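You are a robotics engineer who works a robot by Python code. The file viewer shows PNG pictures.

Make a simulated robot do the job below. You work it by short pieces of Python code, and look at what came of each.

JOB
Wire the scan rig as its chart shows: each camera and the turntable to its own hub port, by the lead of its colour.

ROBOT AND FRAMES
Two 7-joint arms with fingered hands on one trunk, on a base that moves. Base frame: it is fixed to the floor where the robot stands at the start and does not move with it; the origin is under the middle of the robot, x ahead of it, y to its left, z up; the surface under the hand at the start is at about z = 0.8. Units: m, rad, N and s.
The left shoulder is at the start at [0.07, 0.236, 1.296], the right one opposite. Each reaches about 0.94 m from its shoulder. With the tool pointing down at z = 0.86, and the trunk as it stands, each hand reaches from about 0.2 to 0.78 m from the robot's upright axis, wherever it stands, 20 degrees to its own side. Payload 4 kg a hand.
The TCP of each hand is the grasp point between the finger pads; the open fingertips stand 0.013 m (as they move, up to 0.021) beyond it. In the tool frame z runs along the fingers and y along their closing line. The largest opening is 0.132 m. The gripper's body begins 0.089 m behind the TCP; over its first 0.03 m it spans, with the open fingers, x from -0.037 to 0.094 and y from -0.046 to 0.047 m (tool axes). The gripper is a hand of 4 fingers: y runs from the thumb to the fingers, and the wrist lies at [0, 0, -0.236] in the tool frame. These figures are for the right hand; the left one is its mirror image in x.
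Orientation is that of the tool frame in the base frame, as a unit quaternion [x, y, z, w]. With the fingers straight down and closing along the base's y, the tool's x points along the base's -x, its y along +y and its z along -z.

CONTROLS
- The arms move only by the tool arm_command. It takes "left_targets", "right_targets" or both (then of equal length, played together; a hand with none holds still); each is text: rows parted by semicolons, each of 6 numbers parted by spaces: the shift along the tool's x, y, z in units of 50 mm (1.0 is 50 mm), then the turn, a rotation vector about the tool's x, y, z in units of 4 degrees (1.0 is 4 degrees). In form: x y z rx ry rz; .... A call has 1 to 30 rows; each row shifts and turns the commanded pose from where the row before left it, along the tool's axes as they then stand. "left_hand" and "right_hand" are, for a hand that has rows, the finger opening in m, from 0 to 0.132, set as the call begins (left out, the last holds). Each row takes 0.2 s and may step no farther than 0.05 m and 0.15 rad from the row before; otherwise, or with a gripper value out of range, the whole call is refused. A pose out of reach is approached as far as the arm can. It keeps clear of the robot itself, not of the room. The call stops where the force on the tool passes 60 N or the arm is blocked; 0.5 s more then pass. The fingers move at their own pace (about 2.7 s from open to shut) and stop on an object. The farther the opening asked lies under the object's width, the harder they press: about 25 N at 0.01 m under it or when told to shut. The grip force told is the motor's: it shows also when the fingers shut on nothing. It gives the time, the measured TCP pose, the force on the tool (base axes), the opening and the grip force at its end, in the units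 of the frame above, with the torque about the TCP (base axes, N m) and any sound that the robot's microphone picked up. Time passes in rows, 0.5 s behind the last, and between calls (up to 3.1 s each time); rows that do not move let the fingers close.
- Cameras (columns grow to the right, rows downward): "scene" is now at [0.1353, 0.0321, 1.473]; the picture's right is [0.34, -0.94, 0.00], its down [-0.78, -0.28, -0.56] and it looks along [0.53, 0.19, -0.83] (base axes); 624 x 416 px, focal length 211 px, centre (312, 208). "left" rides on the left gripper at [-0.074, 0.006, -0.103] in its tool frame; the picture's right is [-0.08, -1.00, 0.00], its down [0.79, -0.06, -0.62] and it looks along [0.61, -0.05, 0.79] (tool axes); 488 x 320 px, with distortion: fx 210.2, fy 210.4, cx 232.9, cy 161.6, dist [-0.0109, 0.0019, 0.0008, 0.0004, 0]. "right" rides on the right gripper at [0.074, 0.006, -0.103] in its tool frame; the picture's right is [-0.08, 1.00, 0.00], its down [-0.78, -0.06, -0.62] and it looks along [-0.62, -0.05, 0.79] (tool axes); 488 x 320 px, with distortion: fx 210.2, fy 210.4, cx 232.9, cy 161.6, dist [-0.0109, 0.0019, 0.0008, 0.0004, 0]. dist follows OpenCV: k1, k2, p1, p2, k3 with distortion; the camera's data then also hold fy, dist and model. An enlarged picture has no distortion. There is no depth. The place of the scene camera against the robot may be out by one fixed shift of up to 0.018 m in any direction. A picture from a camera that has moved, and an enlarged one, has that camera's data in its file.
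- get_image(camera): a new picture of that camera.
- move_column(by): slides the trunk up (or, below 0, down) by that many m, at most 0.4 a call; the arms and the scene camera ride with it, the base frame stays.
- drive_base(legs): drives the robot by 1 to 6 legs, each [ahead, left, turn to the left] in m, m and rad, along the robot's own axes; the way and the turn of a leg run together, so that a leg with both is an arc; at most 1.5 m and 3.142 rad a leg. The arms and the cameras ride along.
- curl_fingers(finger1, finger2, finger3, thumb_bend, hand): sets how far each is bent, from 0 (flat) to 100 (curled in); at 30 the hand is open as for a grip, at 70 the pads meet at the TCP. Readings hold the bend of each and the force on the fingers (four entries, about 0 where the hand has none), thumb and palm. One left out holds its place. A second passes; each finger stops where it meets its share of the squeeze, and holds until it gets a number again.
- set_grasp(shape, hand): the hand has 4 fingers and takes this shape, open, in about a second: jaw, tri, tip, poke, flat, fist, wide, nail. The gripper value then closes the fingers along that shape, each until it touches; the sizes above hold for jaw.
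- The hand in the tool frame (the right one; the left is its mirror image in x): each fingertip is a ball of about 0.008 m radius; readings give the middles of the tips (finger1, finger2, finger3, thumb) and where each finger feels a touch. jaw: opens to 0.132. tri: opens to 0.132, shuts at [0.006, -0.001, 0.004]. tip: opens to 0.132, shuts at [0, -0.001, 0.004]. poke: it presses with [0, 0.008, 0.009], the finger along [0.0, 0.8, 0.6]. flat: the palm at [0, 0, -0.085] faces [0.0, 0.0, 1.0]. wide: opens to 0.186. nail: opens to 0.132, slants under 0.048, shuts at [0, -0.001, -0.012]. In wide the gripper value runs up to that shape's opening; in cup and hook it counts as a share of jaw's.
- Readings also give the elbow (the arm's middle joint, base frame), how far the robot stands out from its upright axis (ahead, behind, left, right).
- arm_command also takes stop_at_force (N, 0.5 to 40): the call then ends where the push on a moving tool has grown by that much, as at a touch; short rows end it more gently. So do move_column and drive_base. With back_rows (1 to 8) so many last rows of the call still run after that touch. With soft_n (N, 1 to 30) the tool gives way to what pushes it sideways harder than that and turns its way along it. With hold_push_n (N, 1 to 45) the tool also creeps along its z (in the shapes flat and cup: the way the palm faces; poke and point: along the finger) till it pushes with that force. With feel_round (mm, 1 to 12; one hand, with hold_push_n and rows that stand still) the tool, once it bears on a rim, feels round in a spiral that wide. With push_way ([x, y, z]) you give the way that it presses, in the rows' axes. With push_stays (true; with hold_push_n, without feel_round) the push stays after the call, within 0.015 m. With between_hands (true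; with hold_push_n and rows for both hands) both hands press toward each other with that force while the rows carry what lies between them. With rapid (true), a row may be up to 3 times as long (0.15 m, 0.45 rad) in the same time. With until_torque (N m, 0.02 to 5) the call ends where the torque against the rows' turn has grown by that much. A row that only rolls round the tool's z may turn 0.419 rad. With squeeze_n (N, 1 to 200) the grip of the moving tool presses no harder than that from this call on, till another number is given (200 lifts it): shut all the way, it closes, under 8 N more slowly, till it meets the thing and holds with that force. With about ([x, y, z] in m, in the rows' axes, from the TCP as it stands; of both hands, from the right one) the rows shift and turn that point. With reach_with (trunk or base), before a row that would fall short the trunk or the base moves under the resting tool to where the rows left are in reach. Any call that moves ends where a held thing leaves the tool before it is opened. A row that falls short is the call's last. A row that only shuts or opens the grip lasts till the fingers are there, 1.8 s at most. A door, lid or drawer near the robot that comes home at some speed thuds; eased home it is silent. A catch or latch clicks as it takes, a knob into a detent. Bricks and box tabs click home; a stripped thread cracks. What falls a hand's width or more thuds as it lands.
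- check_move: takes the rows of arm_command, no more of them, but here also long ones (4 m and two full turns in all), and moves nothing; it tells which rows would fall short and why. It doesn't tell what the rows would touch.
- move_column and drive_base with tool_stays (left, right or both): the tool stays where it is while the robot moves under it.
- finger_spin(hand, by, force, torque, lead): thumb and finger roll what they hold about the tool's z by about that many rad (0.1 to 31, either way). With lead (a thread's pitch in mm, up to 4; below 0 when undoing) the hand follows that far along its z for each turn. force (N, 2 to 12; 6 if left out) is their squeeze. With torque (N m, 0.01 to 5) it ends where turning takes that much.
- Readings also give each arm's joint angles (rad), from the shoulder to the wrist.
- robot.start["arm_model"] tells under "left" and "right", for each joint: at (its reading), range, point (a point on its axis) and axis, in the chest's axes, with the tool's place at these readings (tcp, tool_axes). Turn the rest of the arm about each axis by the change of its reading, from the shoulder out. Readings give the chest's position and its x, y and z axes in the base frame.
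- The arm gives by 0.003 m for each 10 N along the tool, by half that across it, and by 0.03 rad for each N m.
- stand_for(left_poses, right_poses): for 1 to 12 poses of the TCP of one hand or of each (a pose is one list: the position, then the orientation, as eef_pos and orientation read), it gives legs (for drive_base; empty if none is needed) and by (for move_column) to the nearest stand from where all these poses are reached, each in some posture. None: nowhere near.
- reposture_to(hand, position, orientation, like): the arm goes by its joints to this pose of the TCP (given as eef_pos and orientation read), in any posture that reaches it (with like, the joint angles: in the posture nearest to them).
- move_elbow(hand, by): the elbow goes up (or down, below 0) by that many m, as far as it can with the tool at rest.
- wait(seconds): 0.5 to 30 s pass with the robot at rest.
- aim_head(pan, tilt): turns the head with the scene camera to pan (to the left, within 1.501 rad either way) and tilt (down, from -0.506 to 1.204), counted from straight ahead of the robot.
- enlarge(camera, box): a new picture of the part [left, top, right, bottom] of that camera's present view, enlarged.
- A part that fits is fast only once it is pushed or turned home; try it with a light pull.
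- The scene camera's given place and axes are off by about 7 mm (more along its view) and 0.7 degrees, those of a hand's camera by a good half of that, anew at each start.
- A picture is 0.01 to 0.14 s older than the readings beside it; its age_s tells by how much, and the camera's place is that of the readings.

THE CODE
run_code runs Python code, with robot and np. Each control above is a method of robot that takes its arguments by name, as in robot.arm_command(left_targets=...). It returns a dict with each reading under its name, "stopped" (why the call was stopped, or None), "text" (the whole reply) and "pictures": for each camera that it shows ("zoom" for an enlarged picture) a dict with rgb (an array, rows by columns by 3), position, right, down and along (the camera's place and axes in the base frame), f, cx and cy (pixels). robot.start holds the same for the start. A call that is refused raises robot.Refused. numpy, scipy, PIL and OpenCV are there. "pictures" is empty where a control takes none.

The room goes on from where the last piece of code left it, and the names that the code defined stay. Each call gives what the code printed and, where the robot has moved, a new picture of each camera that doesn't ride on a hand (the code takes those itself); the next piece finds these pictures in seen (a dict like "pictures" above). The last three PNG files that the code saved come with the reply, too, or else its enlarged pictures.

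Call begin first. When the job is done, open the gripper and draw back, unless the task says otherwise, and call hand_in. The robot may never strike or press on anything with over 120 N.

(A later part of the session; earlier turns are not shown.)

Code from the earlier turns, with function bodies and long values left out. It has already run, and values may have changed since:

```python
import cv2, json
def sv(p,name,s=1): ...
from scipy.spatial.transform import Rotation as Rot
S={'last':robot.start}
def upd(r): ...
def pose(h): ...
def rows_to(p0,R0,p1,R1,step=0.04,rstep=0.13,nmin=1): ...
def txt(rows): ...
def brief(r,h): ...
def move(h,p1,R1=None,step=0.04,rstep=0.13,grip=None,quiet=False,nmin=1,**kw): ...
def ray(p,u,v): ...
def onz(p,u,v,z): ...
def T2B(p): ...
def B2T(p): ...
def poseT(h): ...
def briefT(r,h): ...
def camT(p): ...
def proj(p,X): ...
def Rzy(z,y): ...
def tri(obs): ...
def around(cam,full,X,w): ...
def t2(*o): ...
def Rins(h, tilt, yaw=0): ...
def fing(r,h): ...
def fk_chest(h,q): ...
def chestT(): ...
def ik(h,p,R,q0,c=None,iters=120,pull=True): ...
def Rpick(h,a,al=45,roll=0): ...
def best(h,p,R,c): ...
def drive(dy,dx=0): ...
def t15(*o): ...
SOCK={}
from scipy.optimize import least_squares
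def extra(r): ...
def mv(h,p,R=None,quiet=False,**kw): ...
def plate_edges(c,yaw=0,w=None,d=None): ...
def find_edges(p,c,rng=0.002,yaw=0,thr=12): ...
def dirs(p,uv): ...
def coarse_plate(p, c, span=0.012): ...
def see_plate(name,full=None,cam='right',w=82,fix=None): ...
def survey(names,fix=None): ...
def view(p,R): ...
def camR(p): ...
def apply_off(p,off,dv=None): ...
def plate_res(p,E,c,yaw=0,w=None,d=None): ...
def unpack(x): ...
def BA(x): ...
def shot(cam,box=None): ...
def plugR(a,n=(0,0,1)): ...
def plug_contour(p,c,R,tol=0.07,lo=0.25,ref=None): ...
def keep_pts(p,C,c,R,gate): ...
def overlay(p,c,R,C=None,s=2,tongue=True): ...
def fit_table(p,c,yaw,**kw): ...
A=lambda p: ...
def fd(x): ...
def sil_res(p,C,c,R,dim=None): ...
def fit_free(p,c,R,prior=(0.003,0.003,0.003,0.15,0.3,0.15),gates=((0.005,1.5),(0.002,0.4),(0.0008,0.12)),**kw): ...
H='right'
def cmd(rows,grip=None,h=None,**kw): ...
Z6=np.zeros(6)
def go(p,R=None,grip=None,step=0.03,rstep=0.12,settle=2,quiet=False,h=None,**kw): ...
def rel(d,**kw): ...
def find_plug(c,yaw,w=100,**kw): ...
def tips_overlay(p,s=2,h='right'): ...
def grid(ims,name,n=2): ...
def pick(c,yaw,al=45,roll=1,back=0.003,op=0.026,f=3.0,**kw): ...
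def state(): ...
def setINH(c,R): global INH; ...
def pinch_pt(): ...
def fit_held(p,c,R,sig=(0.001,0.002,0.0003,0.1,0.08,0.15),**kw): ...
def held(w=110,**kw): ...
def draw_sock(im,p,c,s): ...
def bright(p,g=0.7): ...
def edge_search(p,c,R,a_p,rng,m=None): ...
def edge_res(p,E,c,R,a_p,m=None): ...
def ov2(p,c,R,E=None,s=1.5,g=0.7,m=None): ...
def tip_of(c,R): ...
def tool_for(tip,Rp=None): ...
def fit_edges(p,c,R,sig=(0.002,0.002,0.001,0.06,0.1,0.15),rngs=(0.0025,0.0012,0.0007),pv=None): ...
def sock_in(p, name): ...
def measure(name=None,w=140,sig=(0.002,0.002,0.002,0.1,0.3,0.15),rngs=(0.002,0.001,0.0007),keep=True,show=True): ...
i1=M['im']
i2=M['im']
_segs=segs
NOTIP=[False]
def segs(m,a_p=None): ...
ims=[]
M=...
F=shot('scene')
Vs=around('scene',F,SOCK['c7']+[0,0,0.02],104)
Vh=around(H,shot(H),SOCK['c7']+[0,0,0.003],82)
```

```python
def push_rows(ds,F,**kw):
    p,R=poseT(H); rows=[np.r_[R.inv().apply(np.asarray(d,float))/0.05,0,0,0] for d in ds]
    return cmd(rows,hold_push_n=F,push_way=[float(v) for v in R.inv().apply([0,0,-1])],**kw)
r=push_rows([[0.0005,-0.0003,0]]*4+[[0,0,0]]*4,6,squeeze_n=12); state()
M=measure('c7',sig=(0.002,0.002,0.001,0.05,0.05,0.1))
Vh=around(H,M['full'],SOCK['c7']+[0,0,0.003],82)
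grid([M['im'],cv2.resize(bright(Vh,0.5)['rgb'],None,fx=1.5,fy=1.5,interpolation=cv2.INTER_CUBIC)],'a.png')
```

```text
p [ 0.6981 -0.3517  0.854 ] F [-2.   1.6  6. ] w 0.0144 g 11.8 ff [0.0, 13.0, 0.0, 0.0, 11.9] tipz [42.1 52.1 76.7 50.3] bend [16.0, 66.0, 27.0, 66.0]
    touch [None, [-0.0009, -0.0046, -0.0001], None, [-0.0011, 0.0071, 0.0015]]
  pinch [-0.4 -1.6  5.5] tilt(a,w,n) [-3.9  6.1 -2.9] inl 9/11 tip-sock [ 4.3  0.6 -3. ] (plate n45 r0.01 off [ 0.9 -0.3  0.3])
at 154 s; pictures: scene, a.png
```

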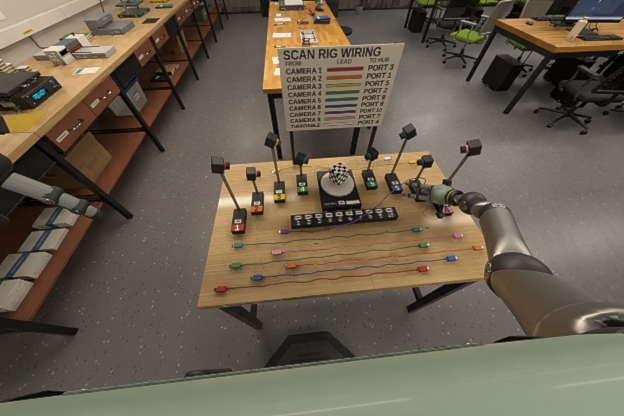

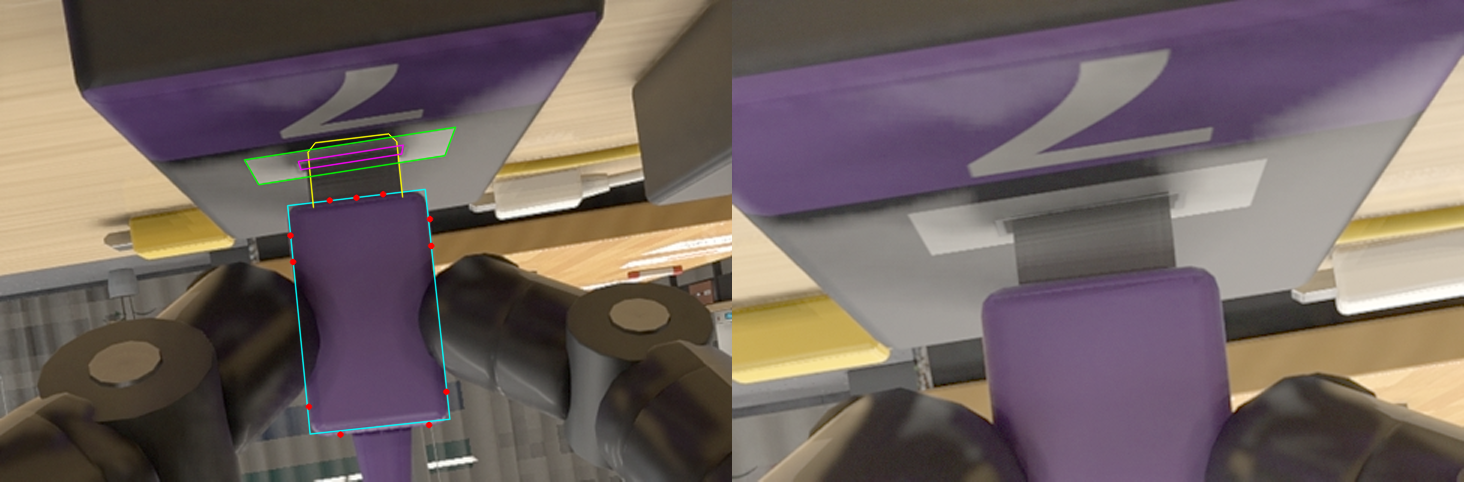

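```python
r=push_rows([[0.0,0.0003,0]]*3+[[0,0,0]]*7,9,squeeze_n=15); state()
M=measure('c7',sig=(0.002,0.002,0.001,0.05,0.05,0.1),rngs=(0.003,0.001,0.0007))
Vh=around(H,M['full'],SOCK['c7']+[0,0,0.003],82)
grid([M['im'],cv2.resize(bright(Vh,0.5)['rgb'],None,fx=1.5,fy=1.5,interpolation=cv2.INTER_CUBIC)],'a.png')
```

```text
p [ 0.6989 -0.3511  0.8535] F [-1.2  0.4  7.1] w 0.0147 g 14.6 ff [0.0, 15.1, 0.1, 0.0, 14.8] tipz [39.1 51.5 76.  49.8] bend [25.0, 66.0, 27.0, 66.0]
    touch [None, [-0.0011, -0.0054, 0.0003], None, [-0.0001, 0.0069, 0.0013]]
  pinch [ 0.3 -2.   5.8] tilt(a,w,n) [-4.1  6.5 -1.8] inl 10/11 tip-sock [ 6.4  0.1 -2.4] (plate n0 r9.00 off [0. 0. 0.])
at 156 s; pictures: scene, a.png
```

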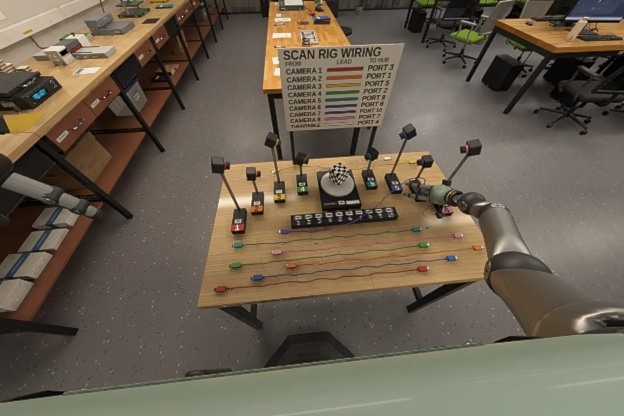

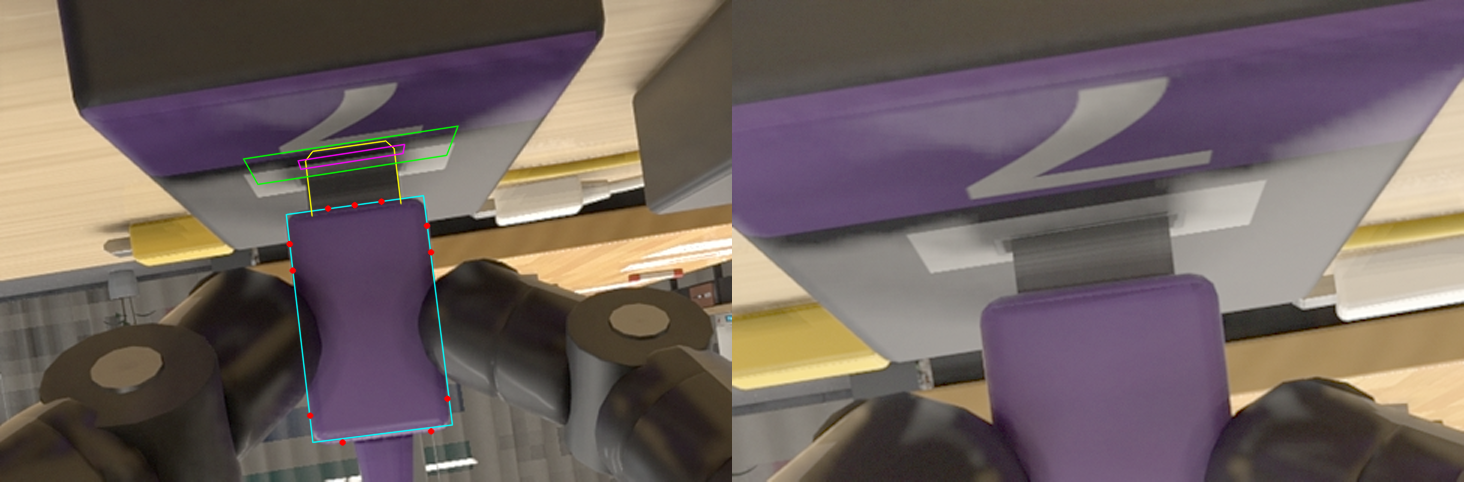

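```python
ims=[]
for k in range(2):
    r=push_rows([[0,0,0]]*12,12,squeeze_n=15); state()
    Vh=around(H,shot(H),SOCK['c7']+[0,0,0.008],110); ims.append(cv2.resize(bright(Vh,0.5)['rgb'],None,fx=1.5,fy=1.5,interpolation=cv2.INTER_CUBIC))
grid(ims,'a.png')
```

```text
!! heard: snap
  p [ 0.698  -0.3512  0.8479] F [-2.8  0.3 11.4] w 0.0147 g 14.8 ff [0.0, 15.7, 0.1, 0.0, 15.3] tipz [33.4 45.9 70.5 44.2] bend [25.0, 66.0, 27.0, 66.0]
    touch [None, [-0.0014, -0.0058, 0.0004], None, [-0.0007, 0.007, 0.0012]]
  p [ 0.6979 -0.3511  0.8478] F [-2.9 -0.1 12.5] w 0.0148 g 15.1 ff [0.1, 15.9, 0.0, 0.1, 15.6] tipz [33.3 45.8 70.4 44.8] bend [25.0, 66.0, 27.0, 66.0]
    touch [None, [-0.0011, -0.0052, -0.0006], None, [-0.0005, 0.0059, 0.001]]
at 162 s; pictures: scene, a.png
```

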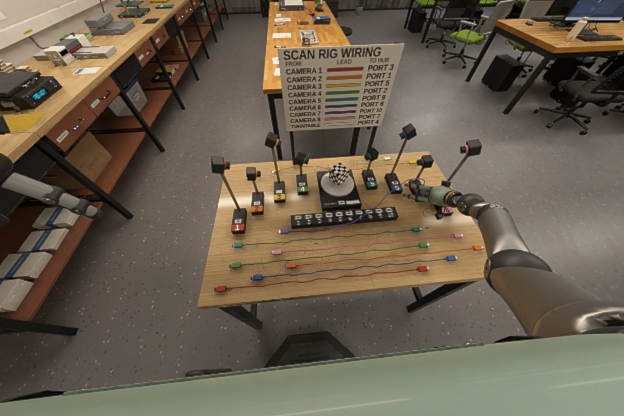

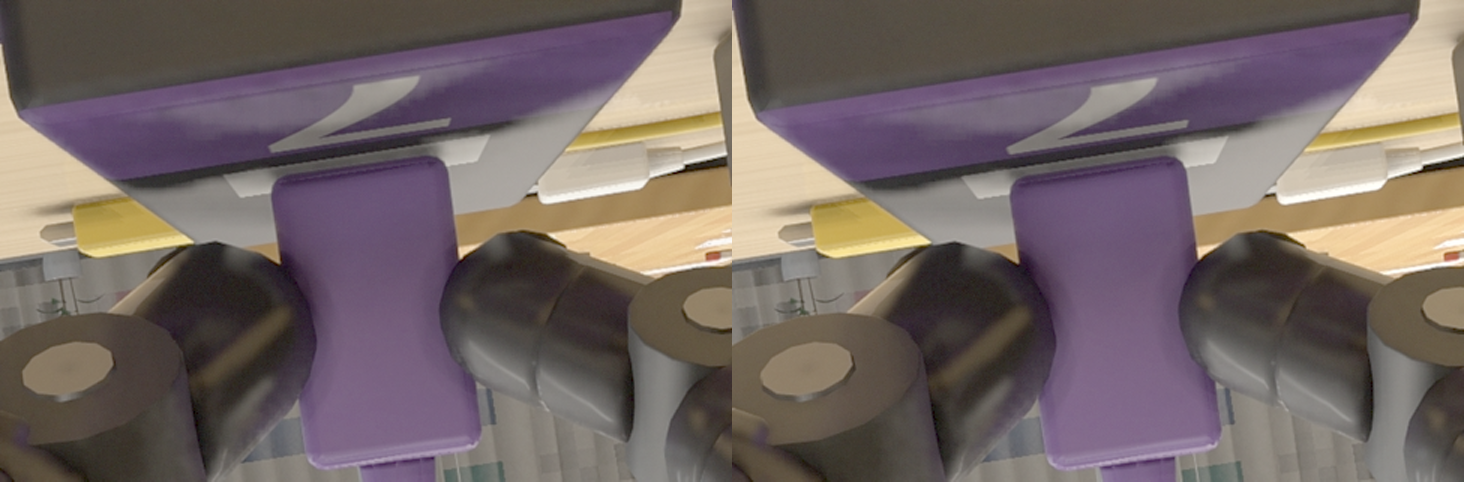

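```python
r=rel([0,0,0.002],step=0.001,settle=2,quiet=True); state()
r=rel([0,0,0.002],step=0.0005,settle=2,quiet=True,stop_at_force=3); state()
Vh=around(H,shot(H),SOCK['c7']+[0,0,0.008],110); i1=cv2.resize(bright(Vh,0.5)['rgb'],None,fx=1.5,fy=1.5,interpolation=cv2.INTER_CUBIC)
r=cmd([Z6]*5,grip=0.028); state()
r=rel([-0.04,0,0.012],step=0.01,settle=0,quiet=True); state()
r=rel([-0.08,0,0.05],step=0.02,quiet=True); state()
i2=cv2.resize(shot(H)['rgb'],None,fx=1.5,fy=1.5,interpolation=cv2.INTER_CUBIC)
grid([i1,i2],'a.png')
def overview(name='b.png',lo=(0.33,0.56,0.8),hi=(0.98,-0.55,0.8),s=1.6):
    F=shot('scene'); uv=proj(F,np.array([[x,y,0.8] for x in (lo[0],hi[0]) for y in (lo[1],hi[1])]))
    V=shot('scene',[max(uv[:,0].min(),0),max(uv[:,1].min(),0),min(uv[:,0].max(),624),min(uv[:,1].max(),416)]); sv(V,name,s); return V
OV=overview()
```

```text
p [ 0.698  -0.3511  0.8478] F [-3.3 -0.   9.4] w 0.0148 g 14.8 ff [0.0, 16.2, 0.1, 0.0, 15.9] tipz [33.5 45.8 70.4 44.8] bend [25.0, 66.0, 27.0, 66.0]
    touch [None, [-0.0003, -0.0048, 0.0001], None, [0.0007, 0.0061, -0.0005]]
  p [ 0.6982 -0.3511  0.8481] F [-3.7  0.2  7.1] w 0.0147 g 15.0 ff [0.0, 15.9, 0.1, 0.0, 16.2] tipz [33.7 46.1 70.7 45.1] bend [25.0, 66.0, 27.0, 66.0]
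    touch [None, [-0.0007, -0.0055, 0.0], None, [-0.0001, 0.0064, 0.0008]]
  p [ 0.6996 -0.35    0.8471] F [-0.6  4.2  0. ] w 0.0289 g 0.0 ff [0.0, 0.0, 0.0, 0.0, 3.8] tipz [44.2 46.  81.1 42.8] bend [1.0, 62.0, 1.0, 61.0]
    touch [None, None, None, [-0.0029, -0.0374, -0.0435]]
  p [ 0.6595 -0.3516  0.8592] F [-0.8  0.3 -0.3] w 0.0295 g 0.1 ff [0.0, 0.0, 0.0, 0.1, 0.0] tipz [56.5 58.1 93.3 54.8] bend [1.0, 62.0, 1.0, 61.0]
  p [ 0.5791 -0.3522  0.9089] F [ 0.6 -0.1  0.1] w 0.0295 g 0.1 ff [0.0, 0.1, 0.0, 0.1, 0.0] tipz [106.2 107.8 143.1 104.5] bend [1.0, 62.0, 1.0, 61.0]
at 170 s; pictures: scene, a.png, b.png
```

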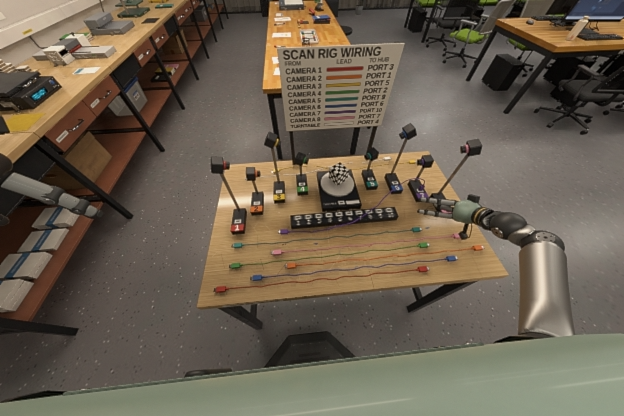

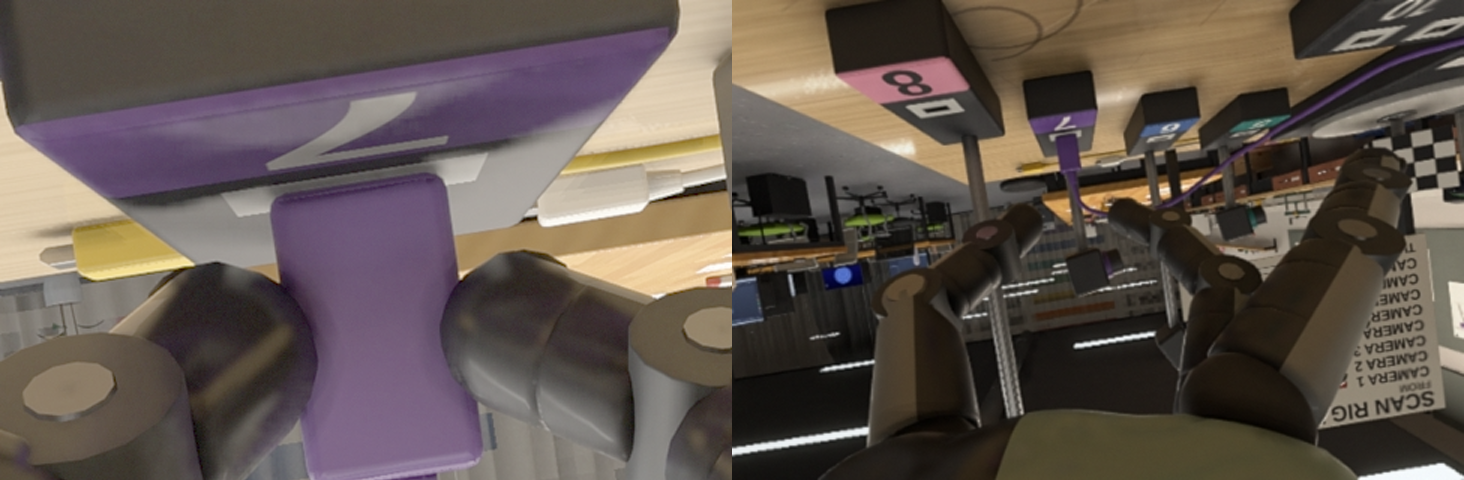

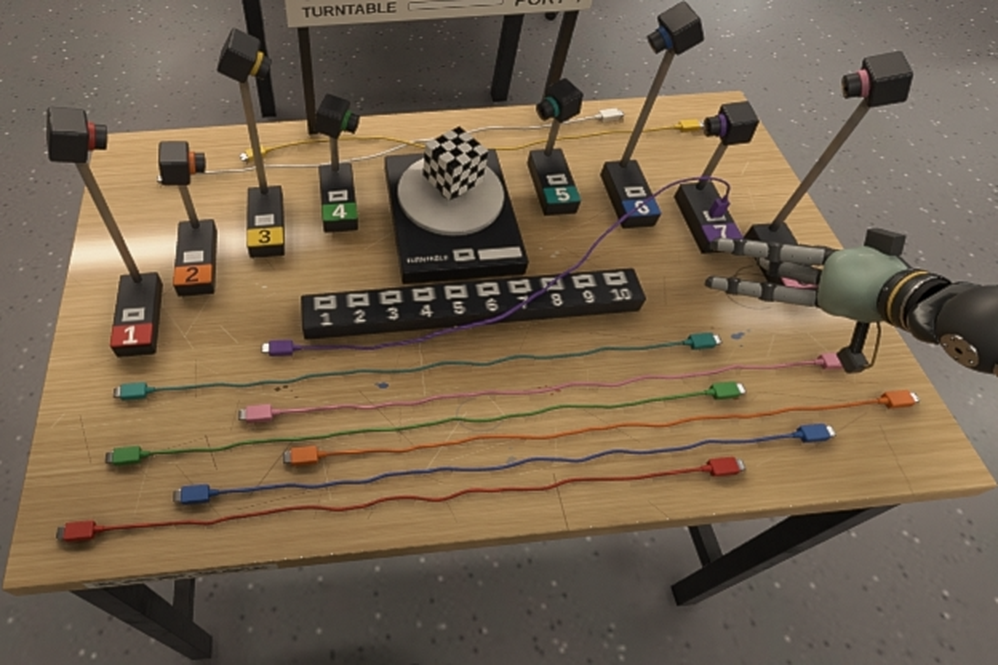

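```python
def pix(V,u,v,s=1.6,z=0.806): return onz(V,u/s,v/s,z)
print(pix(OV,280,347),pix(OV,303,338,z=0.80),pix(OV,645,308,z=0.80),pix(OV,303,296,z=0.83),pix(OV,703,341),pix(OV,133,390))
NOTIP[0]=False
r=go([0.50,-0.25,0.97],Rins(H,35),quiet=True,settle=0)
r=go([0.50,0.05,0.97],Rins(H,25,30),quiet=True,settle=0); print(r['right_joint angles'])
cg=pix(OV,280,347)
r=go(cg*[1,1,0]+[-0.01,0,0.91],Rpick(H,[0,1],45,3)); print(r['right_joint angles'])
full=shot(H); sv(full,'a.png',2)
```

```text
[0.5665 0.2619 0.806 ] [0.5802 0.2327 0.8   ] [ 0.5813 -0.2218  0.8   ] [0.6251 0.2284 0.83  ] [ 0.5221 -0.2755  0.806 ] [0.5244 0.4412 0.806 ]
[0.782, 0.822, -0.984, 2.08, -1.339, -0.679, 0.38]
t 179.0 right T [0.5561 0.2638 0.9085] y [0.999 0.005 0.051] z [ 0.033  0.707 -0.707] F [ 0.5  0.6 -0.4] w 0.0295 g 0.0 stop None
[0.77, 0.34, -0.953, 1.272, -1.066, -0.129, 1.995]
at 179 s; pictures: scene, a.png
```

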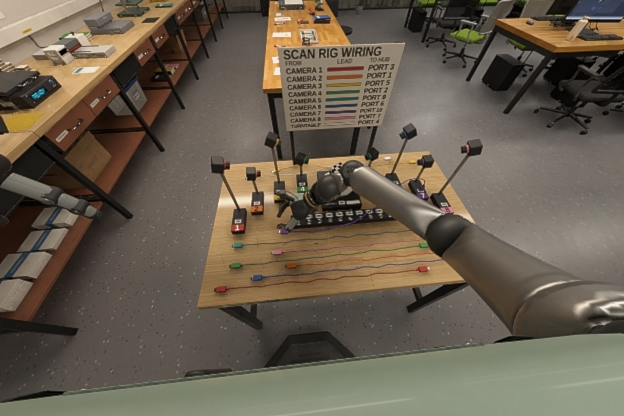

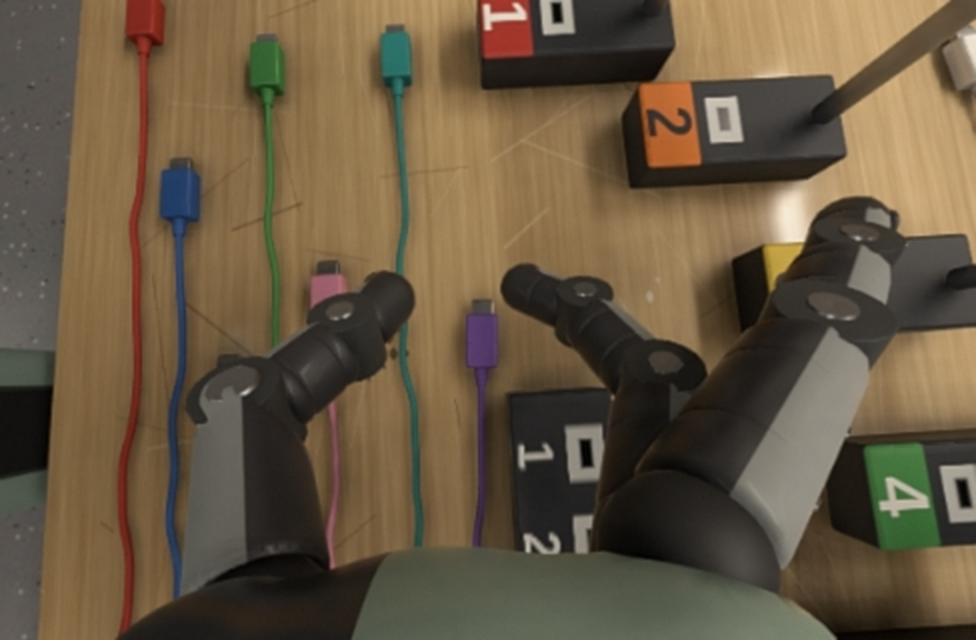

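```python
def find_plug(c,yaw,w=100,**kw):
    full=shot(H); c=np.array([c[0],c[1],0.806]); V=around(H,full,c,w); c,R,K,rms=fit_table(V,c,yaw,**kw)
    old=NOTIP[0]; NOTIP[0]=False; x=np.zeros(3); mk=lambda x:(c+[x[0],x[1],0],Rot.from_rotvec([0,0,x[2]])*R)
    for rng in (0.002,0.0008):
        E=edge_search(V,*mk(x),None,rng)
        f=least_squares(lambda x:edge_res(V,E,*mk(x),None)*1000,x,loss='cauchy',f_scale=0.15,x_scale=0.001); x=f.x
    NOTIP[0]=old
    return (*mk(x),V,E,np.median(np.abs(f.fun)))
PINCH=np.array([0,0.0005,0.005])
def pick(c,yaw,al=45,roll=3,back=0.005,op=0.026,f=3.0,**kw):
    c,Rp,V,K,rms=find_plug(c,yaw,**kw); a=Rp.apply([1,0,0]); print('plug',c,a,'rms %.2f'%rms,len(K))
    if rms>0.25: grid([ov2(V,c,Rp,K)],'a.png',1); raise RuntimeError('bad fit')
    Rg=Rpick(H,a,al,roll); tgt=c-back*a; tgt[2]=0.8112; pg=tgt-Rg.apply(PINCH)
    go(pg+[0,0,0.018],Rg,step=0.015,grip=op,quiet=True,stop_at_force=4)
    if S['last']['stopped']: state(); raise RuntimeError('touch on the way down')
    c,Rp,V,K,rms=find_plug(c,np.arctan2(a[1],a[0]),w=120,**kw); a=Rp.apply([1,0,0]); print('plug',c,a,'rms %.2f'%rms,len(K))
    if rms>0.25: grid([ov2(V,c,Rp,K)],'a.png',1); raise RuntimeError('bad fit')
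    Rg=Rpick(H,a,al,roll); tgt=c-back*a; tgt[2]=0.8112; pg=tgt-Rg.apply(PINCH)
    go(pg+[0,0,0.005],Rg,step=0.005,settle=1,quiet=True,stop_at_force=4)
    if not S['last']['stopped']: r=rel([0,0,-0.009],step=0.001,settle=0,stop_at_force=f,quiet=True)
    state()
    return c,Rp,V,K
cg=onz(full,483/2,339/2,0.811)
c,Rp,V,K=pick(cg,np.pi/2)
full=shot(H); c,Rp,V0,K,rms=find_plug(c,np.pi/2,w=130); grid([ov2(V0,c,Rp,K),cv2.resize(full['rgb'],None,fx=1.5,fy=1.5)],'a.png'); print(Rp.inv().apply(pinch_pt()-c)*1000)
```

```text
plug [0.5661 0.2564 0.806 ] [0.0677 0.9977 0.    ] rms 0.07 25
plug [0.5671 0.2597 0.806 ] [0.0691 0.9976 0.    ] rms 0.04 25
  !! stopped in row 5 (right hand): the force on the tool changed by as much as was asked; the commanded pose now lies on the row's line, as far along as the tool got
  p [0.5657 0.2523 0.8189] F [-0.3  0.6  1.4] w 0.0255 g 0.0 ff [0.1, 1.3, 0.0, 0.0, 0.0] tipz [49.2 15.7 17.5 14.3] bend [2.0, 62.0, 0.0, 63.0]
    touch [None, [-0.0077, 0.0194, -0.0253], None, None]
[-2.2425 -1.7379  9.3695]
at 186 s; pictures: scene, a.png
```

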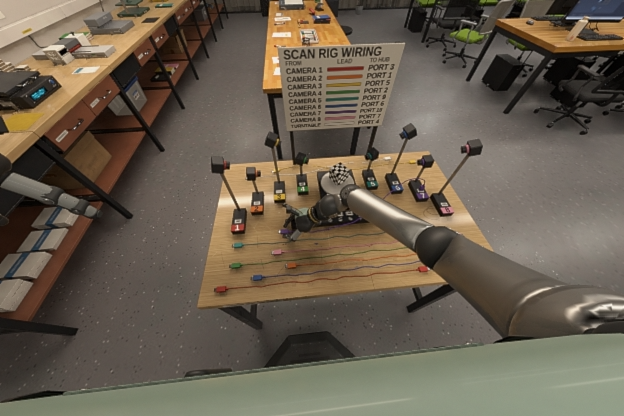

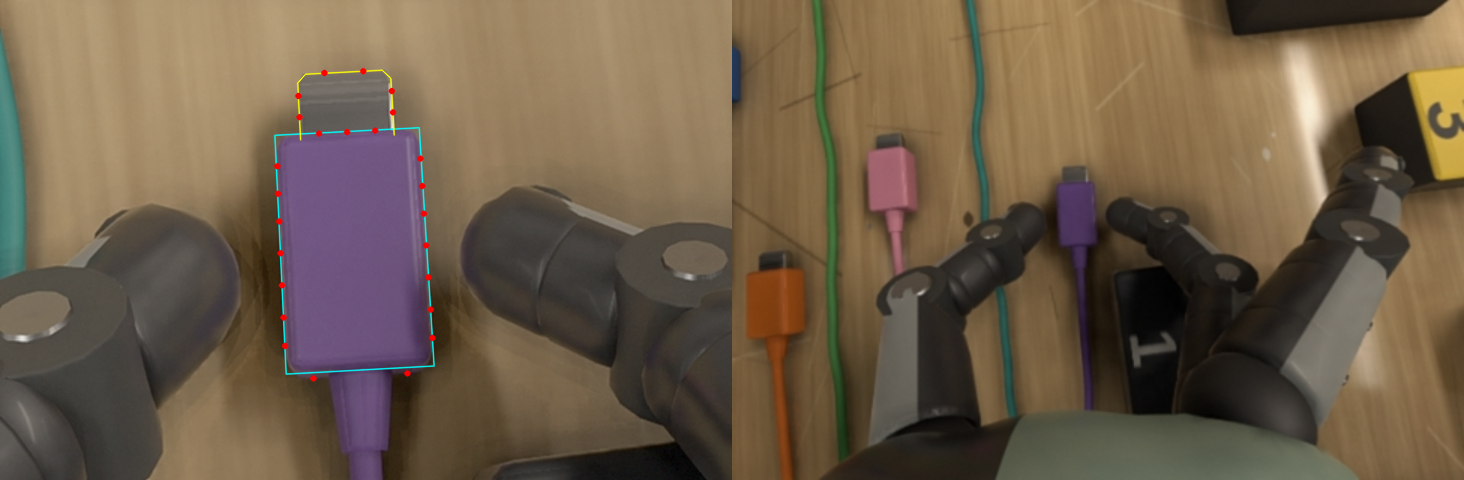

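```python
a=Rp.apply([1,0,0])
r=rel(0.006*a+[-0.0012,0,0.001],step=0.002,quiet=True)
r=rel([0,0,-0.008],step=0.001,settle=0,stop_at_force=3,quiet=True); state()
c,Rp,V0,K,rms=find_plug(c,np.pi/2,w=130); print(Rp.inv().apply(pinch_pt()-c)*1000)
r=cmd([Z6]*6,grip=0.0,squeeze_n=8); state(); setINH(c,Rp)
r=rel([0,0,0.006],step=0.003,quiet=True); state()
M=measure(); i1=M['im']
r=rel([-0.008,0.02,0.0],step=0.005,quiet=True); state()
r=upd(robot.curl_fingers(finger1=0,finger3=0,hand=H)); state(); print(r[H+'_shape'])
r=upd(robot.wait(seconds=2)); state()
M=measure(); i2=M['im']
r=cmd([Z6]*5,squeeze_n=14); state(); print(r[H+'_shape'])
M=measure(); i3=M['im']
grid([i1,i3],'a.png')
```

```text
!! stopped in row 5 (right hand): the force on the tool changed by as much as was asked; the commanded pose now lies on the row's line, as far along as the tool got
  p [0.5666 0.2567 0.8186] F [ 1.9 -1.   3.1] w 0.0247 g 0.1 ff [0.1, 0.0, 3.5, 0.1, 0.0] tipz [49.  15.4 16.3 14. ] bend [2.0, 62.0, 2.0, 63.0]
    touch [None, None, [-0.0046, -0.0338, -0.0266], None]
[ 3.1774 -1.7165  9.0797]
  p [0.5665 0.257  0.8198] F [ 2.9 -0.4  7.9] w 0.011 g 8.1 ff [0.1, 7.6, 4.3, 0.0, 7.0] tipz [38.3 17.2  8.9 16. ] bend [26.0, 68.0, 18.0, 67.0]
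    touch [None, [-0.0017, -0.0015, 0.007], [-0.0043, -0.0189, -0.0329], [-0.0025, 0.0068, 0.0018]]
  p [0.5652 0.2561 0.8247] F [ 4.8 -0.7  2. ] w 0.0088 g 7.8 ff [0.0, 6.0, 4.3, 0.0, 6.1] tipz [42.8 21.5 13.8 21.7] bend [26.0, 68.0, 18.0, 67.0]
    touch [None, [-0.0029, -0.0019, 0.009], [-0.0024, -0.0203, -0.0291], [-0.0013, 0.006, 0.0031]]
  pinch [ 7.1 -0.8  9.5] tilt(a,w,n) [ 66.3 -68.5 -78.2] inl 7/8
  p [0.5558 0.2776 0.8244] F [1.  1.2 2.2] w 0.0082 g 8.0 ff [0.1, 6.9, 3.0, 0.0, 6.9] tipz [42.7 21.3 12.  21.3] bend [26.0, 68.0, 21.0, 67.0]
    touch [None, [-0.003, -0.0024, 0.0086], [-0.0064, -0.0151, -0.0322], [-0.0005, 0.0058, 0.0035]]
  p [0.5575 0.2773 0.8245] F [0.7 1.8 3.4] w 0.0918 g 8.5 ff [0.0, 7.0, 3.8, 0.0, 7.0] tipz [48.5 21.4 13.6 21.4] bend [12.0, 68.0, 12.0, 67.0]
    touch [None, [-0.0038, -0.0011, 0.0083], [-0.0061, -0.0214, -0.03], [-0.0003, 0.0062, 0.004]]
fingers
  p [0.5574 0.2774 0.8245] F [0.8 1.4 3.1] w 0.0932 g 8.8 ff [0.0, 7.0, 3.7, 0.0, 6.9] tipz [50.1 21.4 13.6 21.4] bend [11.0, 68.0, 12.0, 67.0]
    touch [None, [-0.0031, -0.0018, 0.0086], [-0.0069, -0.0222, -0.0297], [-0.0008, 0.0064, 0.0032]]
  pinch [ 5.  -0.7  4.3] tilt(a,w,n) [ 67.  -62.6 -72. ] inl 10/12
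  p [0.5542 0.2786 0.8251] F [-2.1  2.2  2.5] w 0.1042 g 9.2 ff [0.0, 6.8, 3.8, 0.1, 7.0] tipz [55.7 21.9 16.1 22.1] bend [0.0, 68.0, 11.0, 67.0]
    touch [None, [-0.0029, -0.0021, 0.0078], [-0.0073, -0.0223, -0.0289], [-0.0007, 0.0068, 0.0036]]
fingers
  pinch [4.  0.2 3.3] tilt(a,w,n) [ 74.9 -66.3 -58.9] inl 10/12
at 198 s; pictures: scene, a.png
```

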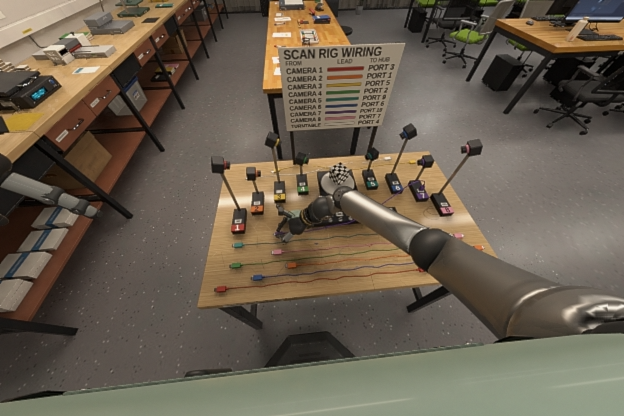

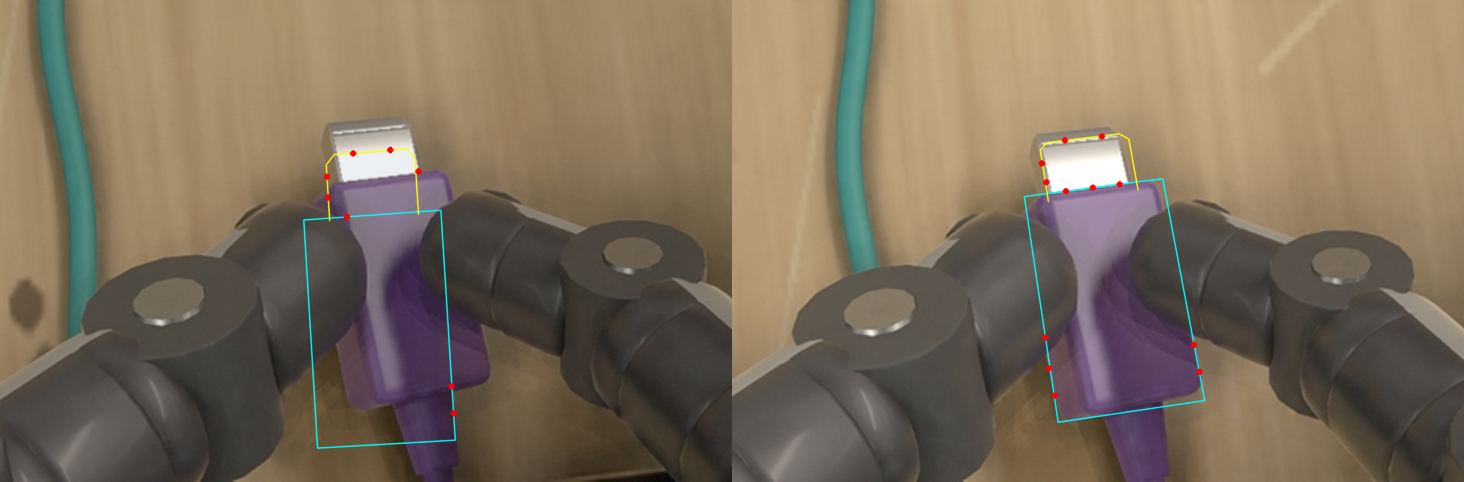

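```python
r=rel([0,0,0.005],step=0.005,quiet=True,settle=0)
r=rel([0.02,0.008,0],step=0.005,quiet=True); state()
r=rel([0,0,-0.014],step=0.002,settle=0,stop_at_force=2.0,quiet=True); state()
r=cmd([Z6]*5,grip=0.03); print(r[H+'_shape']); state()
r=rel([0,0,0.035],step=0.012,quiet=True)
if r[H+'_shape']!='tip':
    r=upd(robot.set_grasp(shape='tip',hand=H)); r=cmd([Z6]*10,grip=0.026)
state()
full=shot(H); sv(full,'a.png',1.5)
```

```text
p [0.579  0.2843 0.8289] F [-0.7  0.4 -0.1] w 0.1061 g 6.8 ff [0.1, 6.8, 0.0, 0.0, 7.1] tipz [61.4 25.7 26.7 25.9] bend [0.0, 68.0, 2.0, 67.0]
    touch [None, [-0.0046, -0.0014, 0.0093], None, [-0.0004, 0.0055, 0.0036]]
  !! stopped in row 5 (right hand): the force on the tool changed by as much as was asked; the commanded pose now lies on the row's line, as far along as the tool got
  p [0.5774 0.2849 0.8229] F [-1.2 -0.1  1. ] w 0.1063 g 7.3 ff [0.0, 7.2, 0.0, 0.1, 7.9] tipz [55.4 19.4 20.7 19.9] bend [0.0, 68.0, 2.0, 67.0]
    touch [None, [-0.0049, -0.0001, 0.0083], None, [-0.0021, 0.0062, 0.004]]
tip
  p [0.5774 0.285  0.8226] F [ 0.1 -0.  -0.2] w 0.0309 g 0.1 ff [0.0, 0.0, 0.0, 0.0, 0.0] tipz [52.6 19.7 20.4 18.3] bend [0.0, 61.0, 2.0, 60.0]
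  p [0.5772 0.2859 0.8578] F [-1.1  0.4 -0.2] w 0.0309 g 0.1 ff [0.1, 0.0, 0.0, 0.0, 0.1] tipz [87.8 54.9 55.6 53.5] bend [0.0, 61.0, 2.0, 60.0]
at 207 s; pictures: scene, a.png
```

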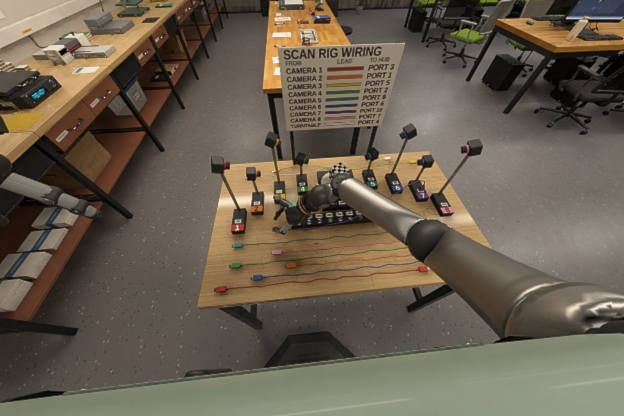

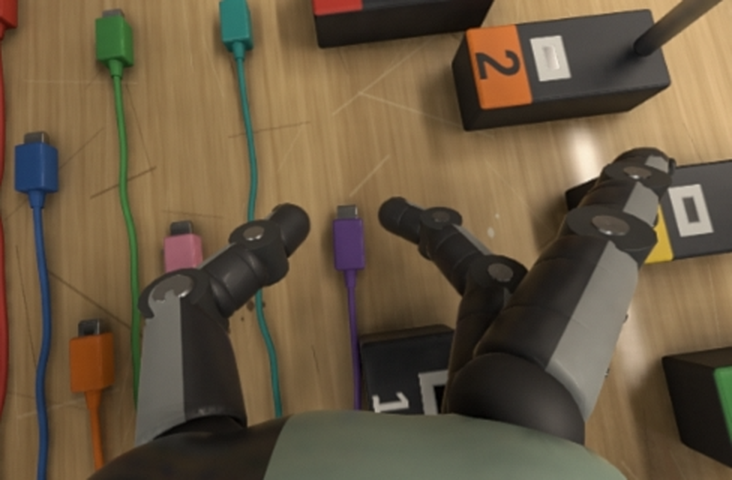

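```python
def grasp(sq=8):
    c,Rp,V0,K,rms=find_plug(GP[0],np.arctan2(*GP[1].apply([1,0,0])[1::-1]),w=130); pl=Rp.inv().apply(pinch_pt()-c)*1000; print('  pinch before closing',pl.round(1),'rms %.2f'%rms)
    if pl[2]>6.8: raise RuntimeError('too high')
    setINH(c,Rp); r=cmd([Z6]*6,grip=0.0,squeeze_n=sq); state()
    r=rel([0,0,0.012],step=0.004,quiet=True); state()
    M=measure(); print('  rel. table',np.rad2deg((Rp.inv()*M['R']).as_rotvec()).round(1)); return M
cg=onz(full,349/1.5,244/1.5,0.811)
GP=pick(cg,np.pi/2,roll=1.5,f=4)
M=grasp(); i1=M['im']
r=cmd([Z6]*5,grip=0.0,squeeze_n=13); state()
M=measure(); grid([i1,M['im']],'a.png')
```

```text
plug [0.5778 0.2829 0.806 ] [0.0763 0.9971 0.    ] rms 0.04 25
plug [0.5781 0.2821 0.806 ] [0.0782 0.9969 0.    ] rms 0.05 25
  !! stopped in row 9 (right hand): the force on the tool changed by as much as was asked; the commanded pose now lies on the row's line, as far along as the tool got
  p [0.5792 0.2724 0.8156] F [ 0.5 -0.9  1.2] w 0.0242 g 0.1 ff [0.0, 0.0, 0.0, 0.1, 1.2] tipz [43.5 11.6  9.8 11.6] bend [1.0, 62.0, 1.0, 63.0]
    touch [None, None, None, [-0.006, -0.0026, 0.0118]]
  pinch before closing [-6.7 -1.7  6.1] rms 0.05
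  p [0.5793 0.2725 0.8166] F [ 1.1 -1.2  3. ] w 0.0138 g 7.6 ff [0.0, 7.8, 3.6, 0.1, 7.8] tipz [33.  13.4  5.7 12.7] bend [25.0, 66.0, 14.0, 65.0]
    touch [None, [-0.0004, -0.0055, 0.0], [-0.0043, -0.0002, 0.0046], [0.0003, 0.0082, 0.0004]]
  p [0.5764 0.2727 0.826 ] F [-0.8 -0.1  0.5] w 0.0121 g 3.5 ff [0.1, 3.8, 0.0, 0.1, 3.8] tipz [44.8 22.4 13.2 22.4] bend [17.0, 66.0, 18.0, 66.0]
    touch [None, [0.0008, -0.0059, 0.0003], None, [-0.0006, 0.0078, 0.0012]]
  pinch [-6.9 -0.5  6.4] tilt(a,w,n) [ 71.8 -68.2 -71.9] inl 18/19
  rel. table [ 0.3 -0.4  1. ]
  p [0.5765 0.2728 0.826 ] F [ 0.2  0.3 -0.1] w 0.0118 g 6.2 ff [0.0, 5.8, 0.1, 0.0, 5.8] tipz [41.5 21.2  9.2 22.4] bend [25.0, 66.0, 25.0, 66.0]
    touch [None, [-0.0001, -0.0056, -0.0019], None, [-0.0001, 0.0078, -0.0005]]
  pinch [-6.9 -0.5  6.5] tilt(a,w,n) [ 71.8 -67.8 -72.4] inl 18/19
at 217 s; pictures: scene, a.png
```

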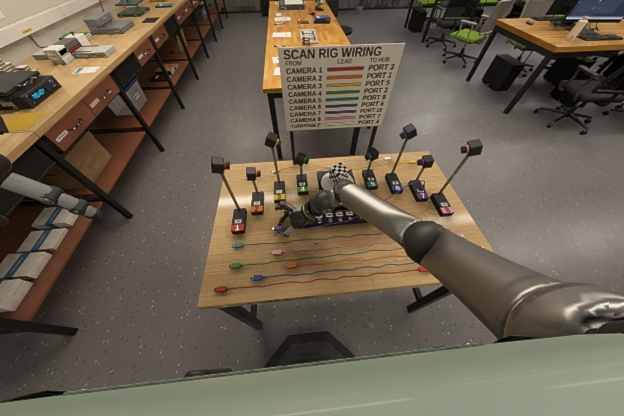

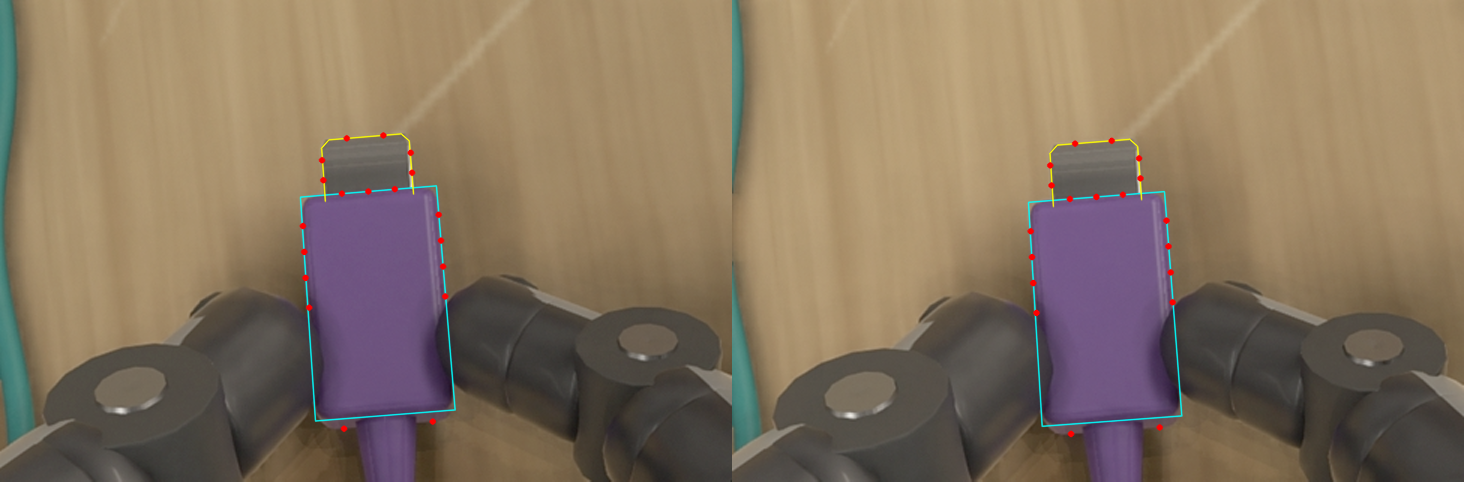

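```python
def plan(wps,h=None,step=0.03,rstep=0.10):
    p,R=poseT(h or H); rows=[]
    for p1,R1 in wps:
        R1=R if R1 is None else R1; p1=np.asarray(p1,float); rows+=rows_to(p,R,p1,R1,step,rstep); p,R=p1,R1
    return rows
def check(wps,h=None):
    h=h or H; r=robot.check_move(**{h+'_targets':txt(plan(wps,h,step=0.12,rstep=0.35))}); print('check:',r['text'][:600]); return r
def path(wps,h=None,step=0.03,rstep=0.10,settle=2,**kw):
    h=h or H; rows=plan(wps,h,step,rstep)+[Z6]*settle
    for i in range(0,len(rows),30):
        r=cmd(rows[i:i+30],None,h,**kw)
        if r['stopped'] or 'out of reach' in r['text']: break
    briefT(r,h); print('   q',r[h+'_joint angles'],'elbow',B2T(r[h+'_elbow']).round(2)); return r
p,R=poseT(H)
wps=[(p+[-0.01,-0.04,0.09],R),([0.50,0.08,1.02],Rins(H,35,35)),([0.48,-0.10,1.12],Rins(H,45,0)),([0.53,-0.33,1.20],Rins(H,45,0))]
check(wps)
```

```text
check: right hand would fall short: row 11 (row 11: joint 4 at its end (1 is at the shoulder); short by 0.031 m and 0.105 rad; another posture of the arm reaches the last pose; with reach_with the robot looks for a place from which the rows are in reach)
right fingertips at the last pose, as now bent (base frame): [[0.565, -0.107, 1.182], [0.6, -0.165, 1.196], [0.596, -0.097, 1.214], [0.607, -0.195, 1.197]]
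at 217 s; pictures: scene
```

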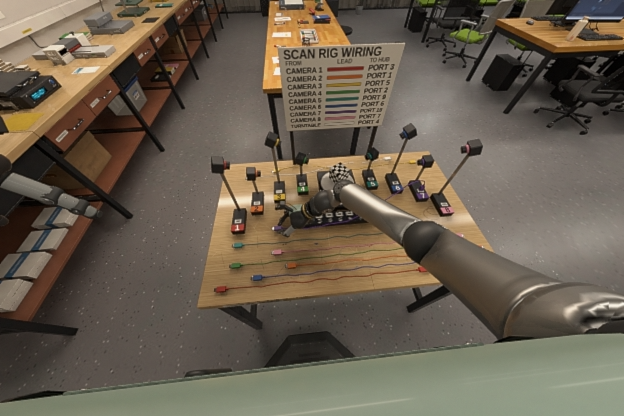

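```python
wps=[(p+[-0.01,-0.04,0.09],R),([0.53,0.08,1.0],Rins(H,30,35)),([0.53,-0.12,1.05],Rins(H,30,0)),([0.54,-0.33,1.17],Rins(H,35,0))]
r=check(wps)
if 'fall short' not in r['text']:
    path(wps); state(); M=measure(); grid([M['im'],cv2.resize(M['full']['rgb'],None,fx=1.5,fy=1.5)],'a.png'); OV=overview()
```

```text
check: every row is in reach
right fingertips at the last pose, as now bent (base frame): [[0.572, -0.105, 1.154], [0.609, -0.162, 1.165], [0.608, -0.094, 1.181], [0.616, -0.193, 1.167]]
t 227.8 right T [ 0.5416 -0.3316  1.1706] y [0.001 1.    0.   ] z [ 0.575 -0.    -0.818] F [0.4 0.2 0.1] w 0.0118 g 5.5 stop None
   q [1.136, 1.625, -0.981, 1.892, -1.119, -0.098, 0.262] elbow [ 0.08 -0.39  1.39]
  p [ 0.5416 -0.3316  1.1706] F [0.4 0.2 0.1] w 0.0118 g 5.5 ff [0.0, 5.6, 0.1, 0.0, 5.7] tipz [353.6 364.6 380.7 367.1] bend [26.0, 66.0, 26.0, 66.0]
    touch [None, [0.0001, -0.0051, -0.0012], None, [0.0003, 0.0079, -0.0004]]
  pinch [-6.1 -2.4  4.9] tilt(a,w,n) [ -0.3 -17.2   0.1] inl 16/19
at 228 s; pictures: scene, a.png, b.png
```

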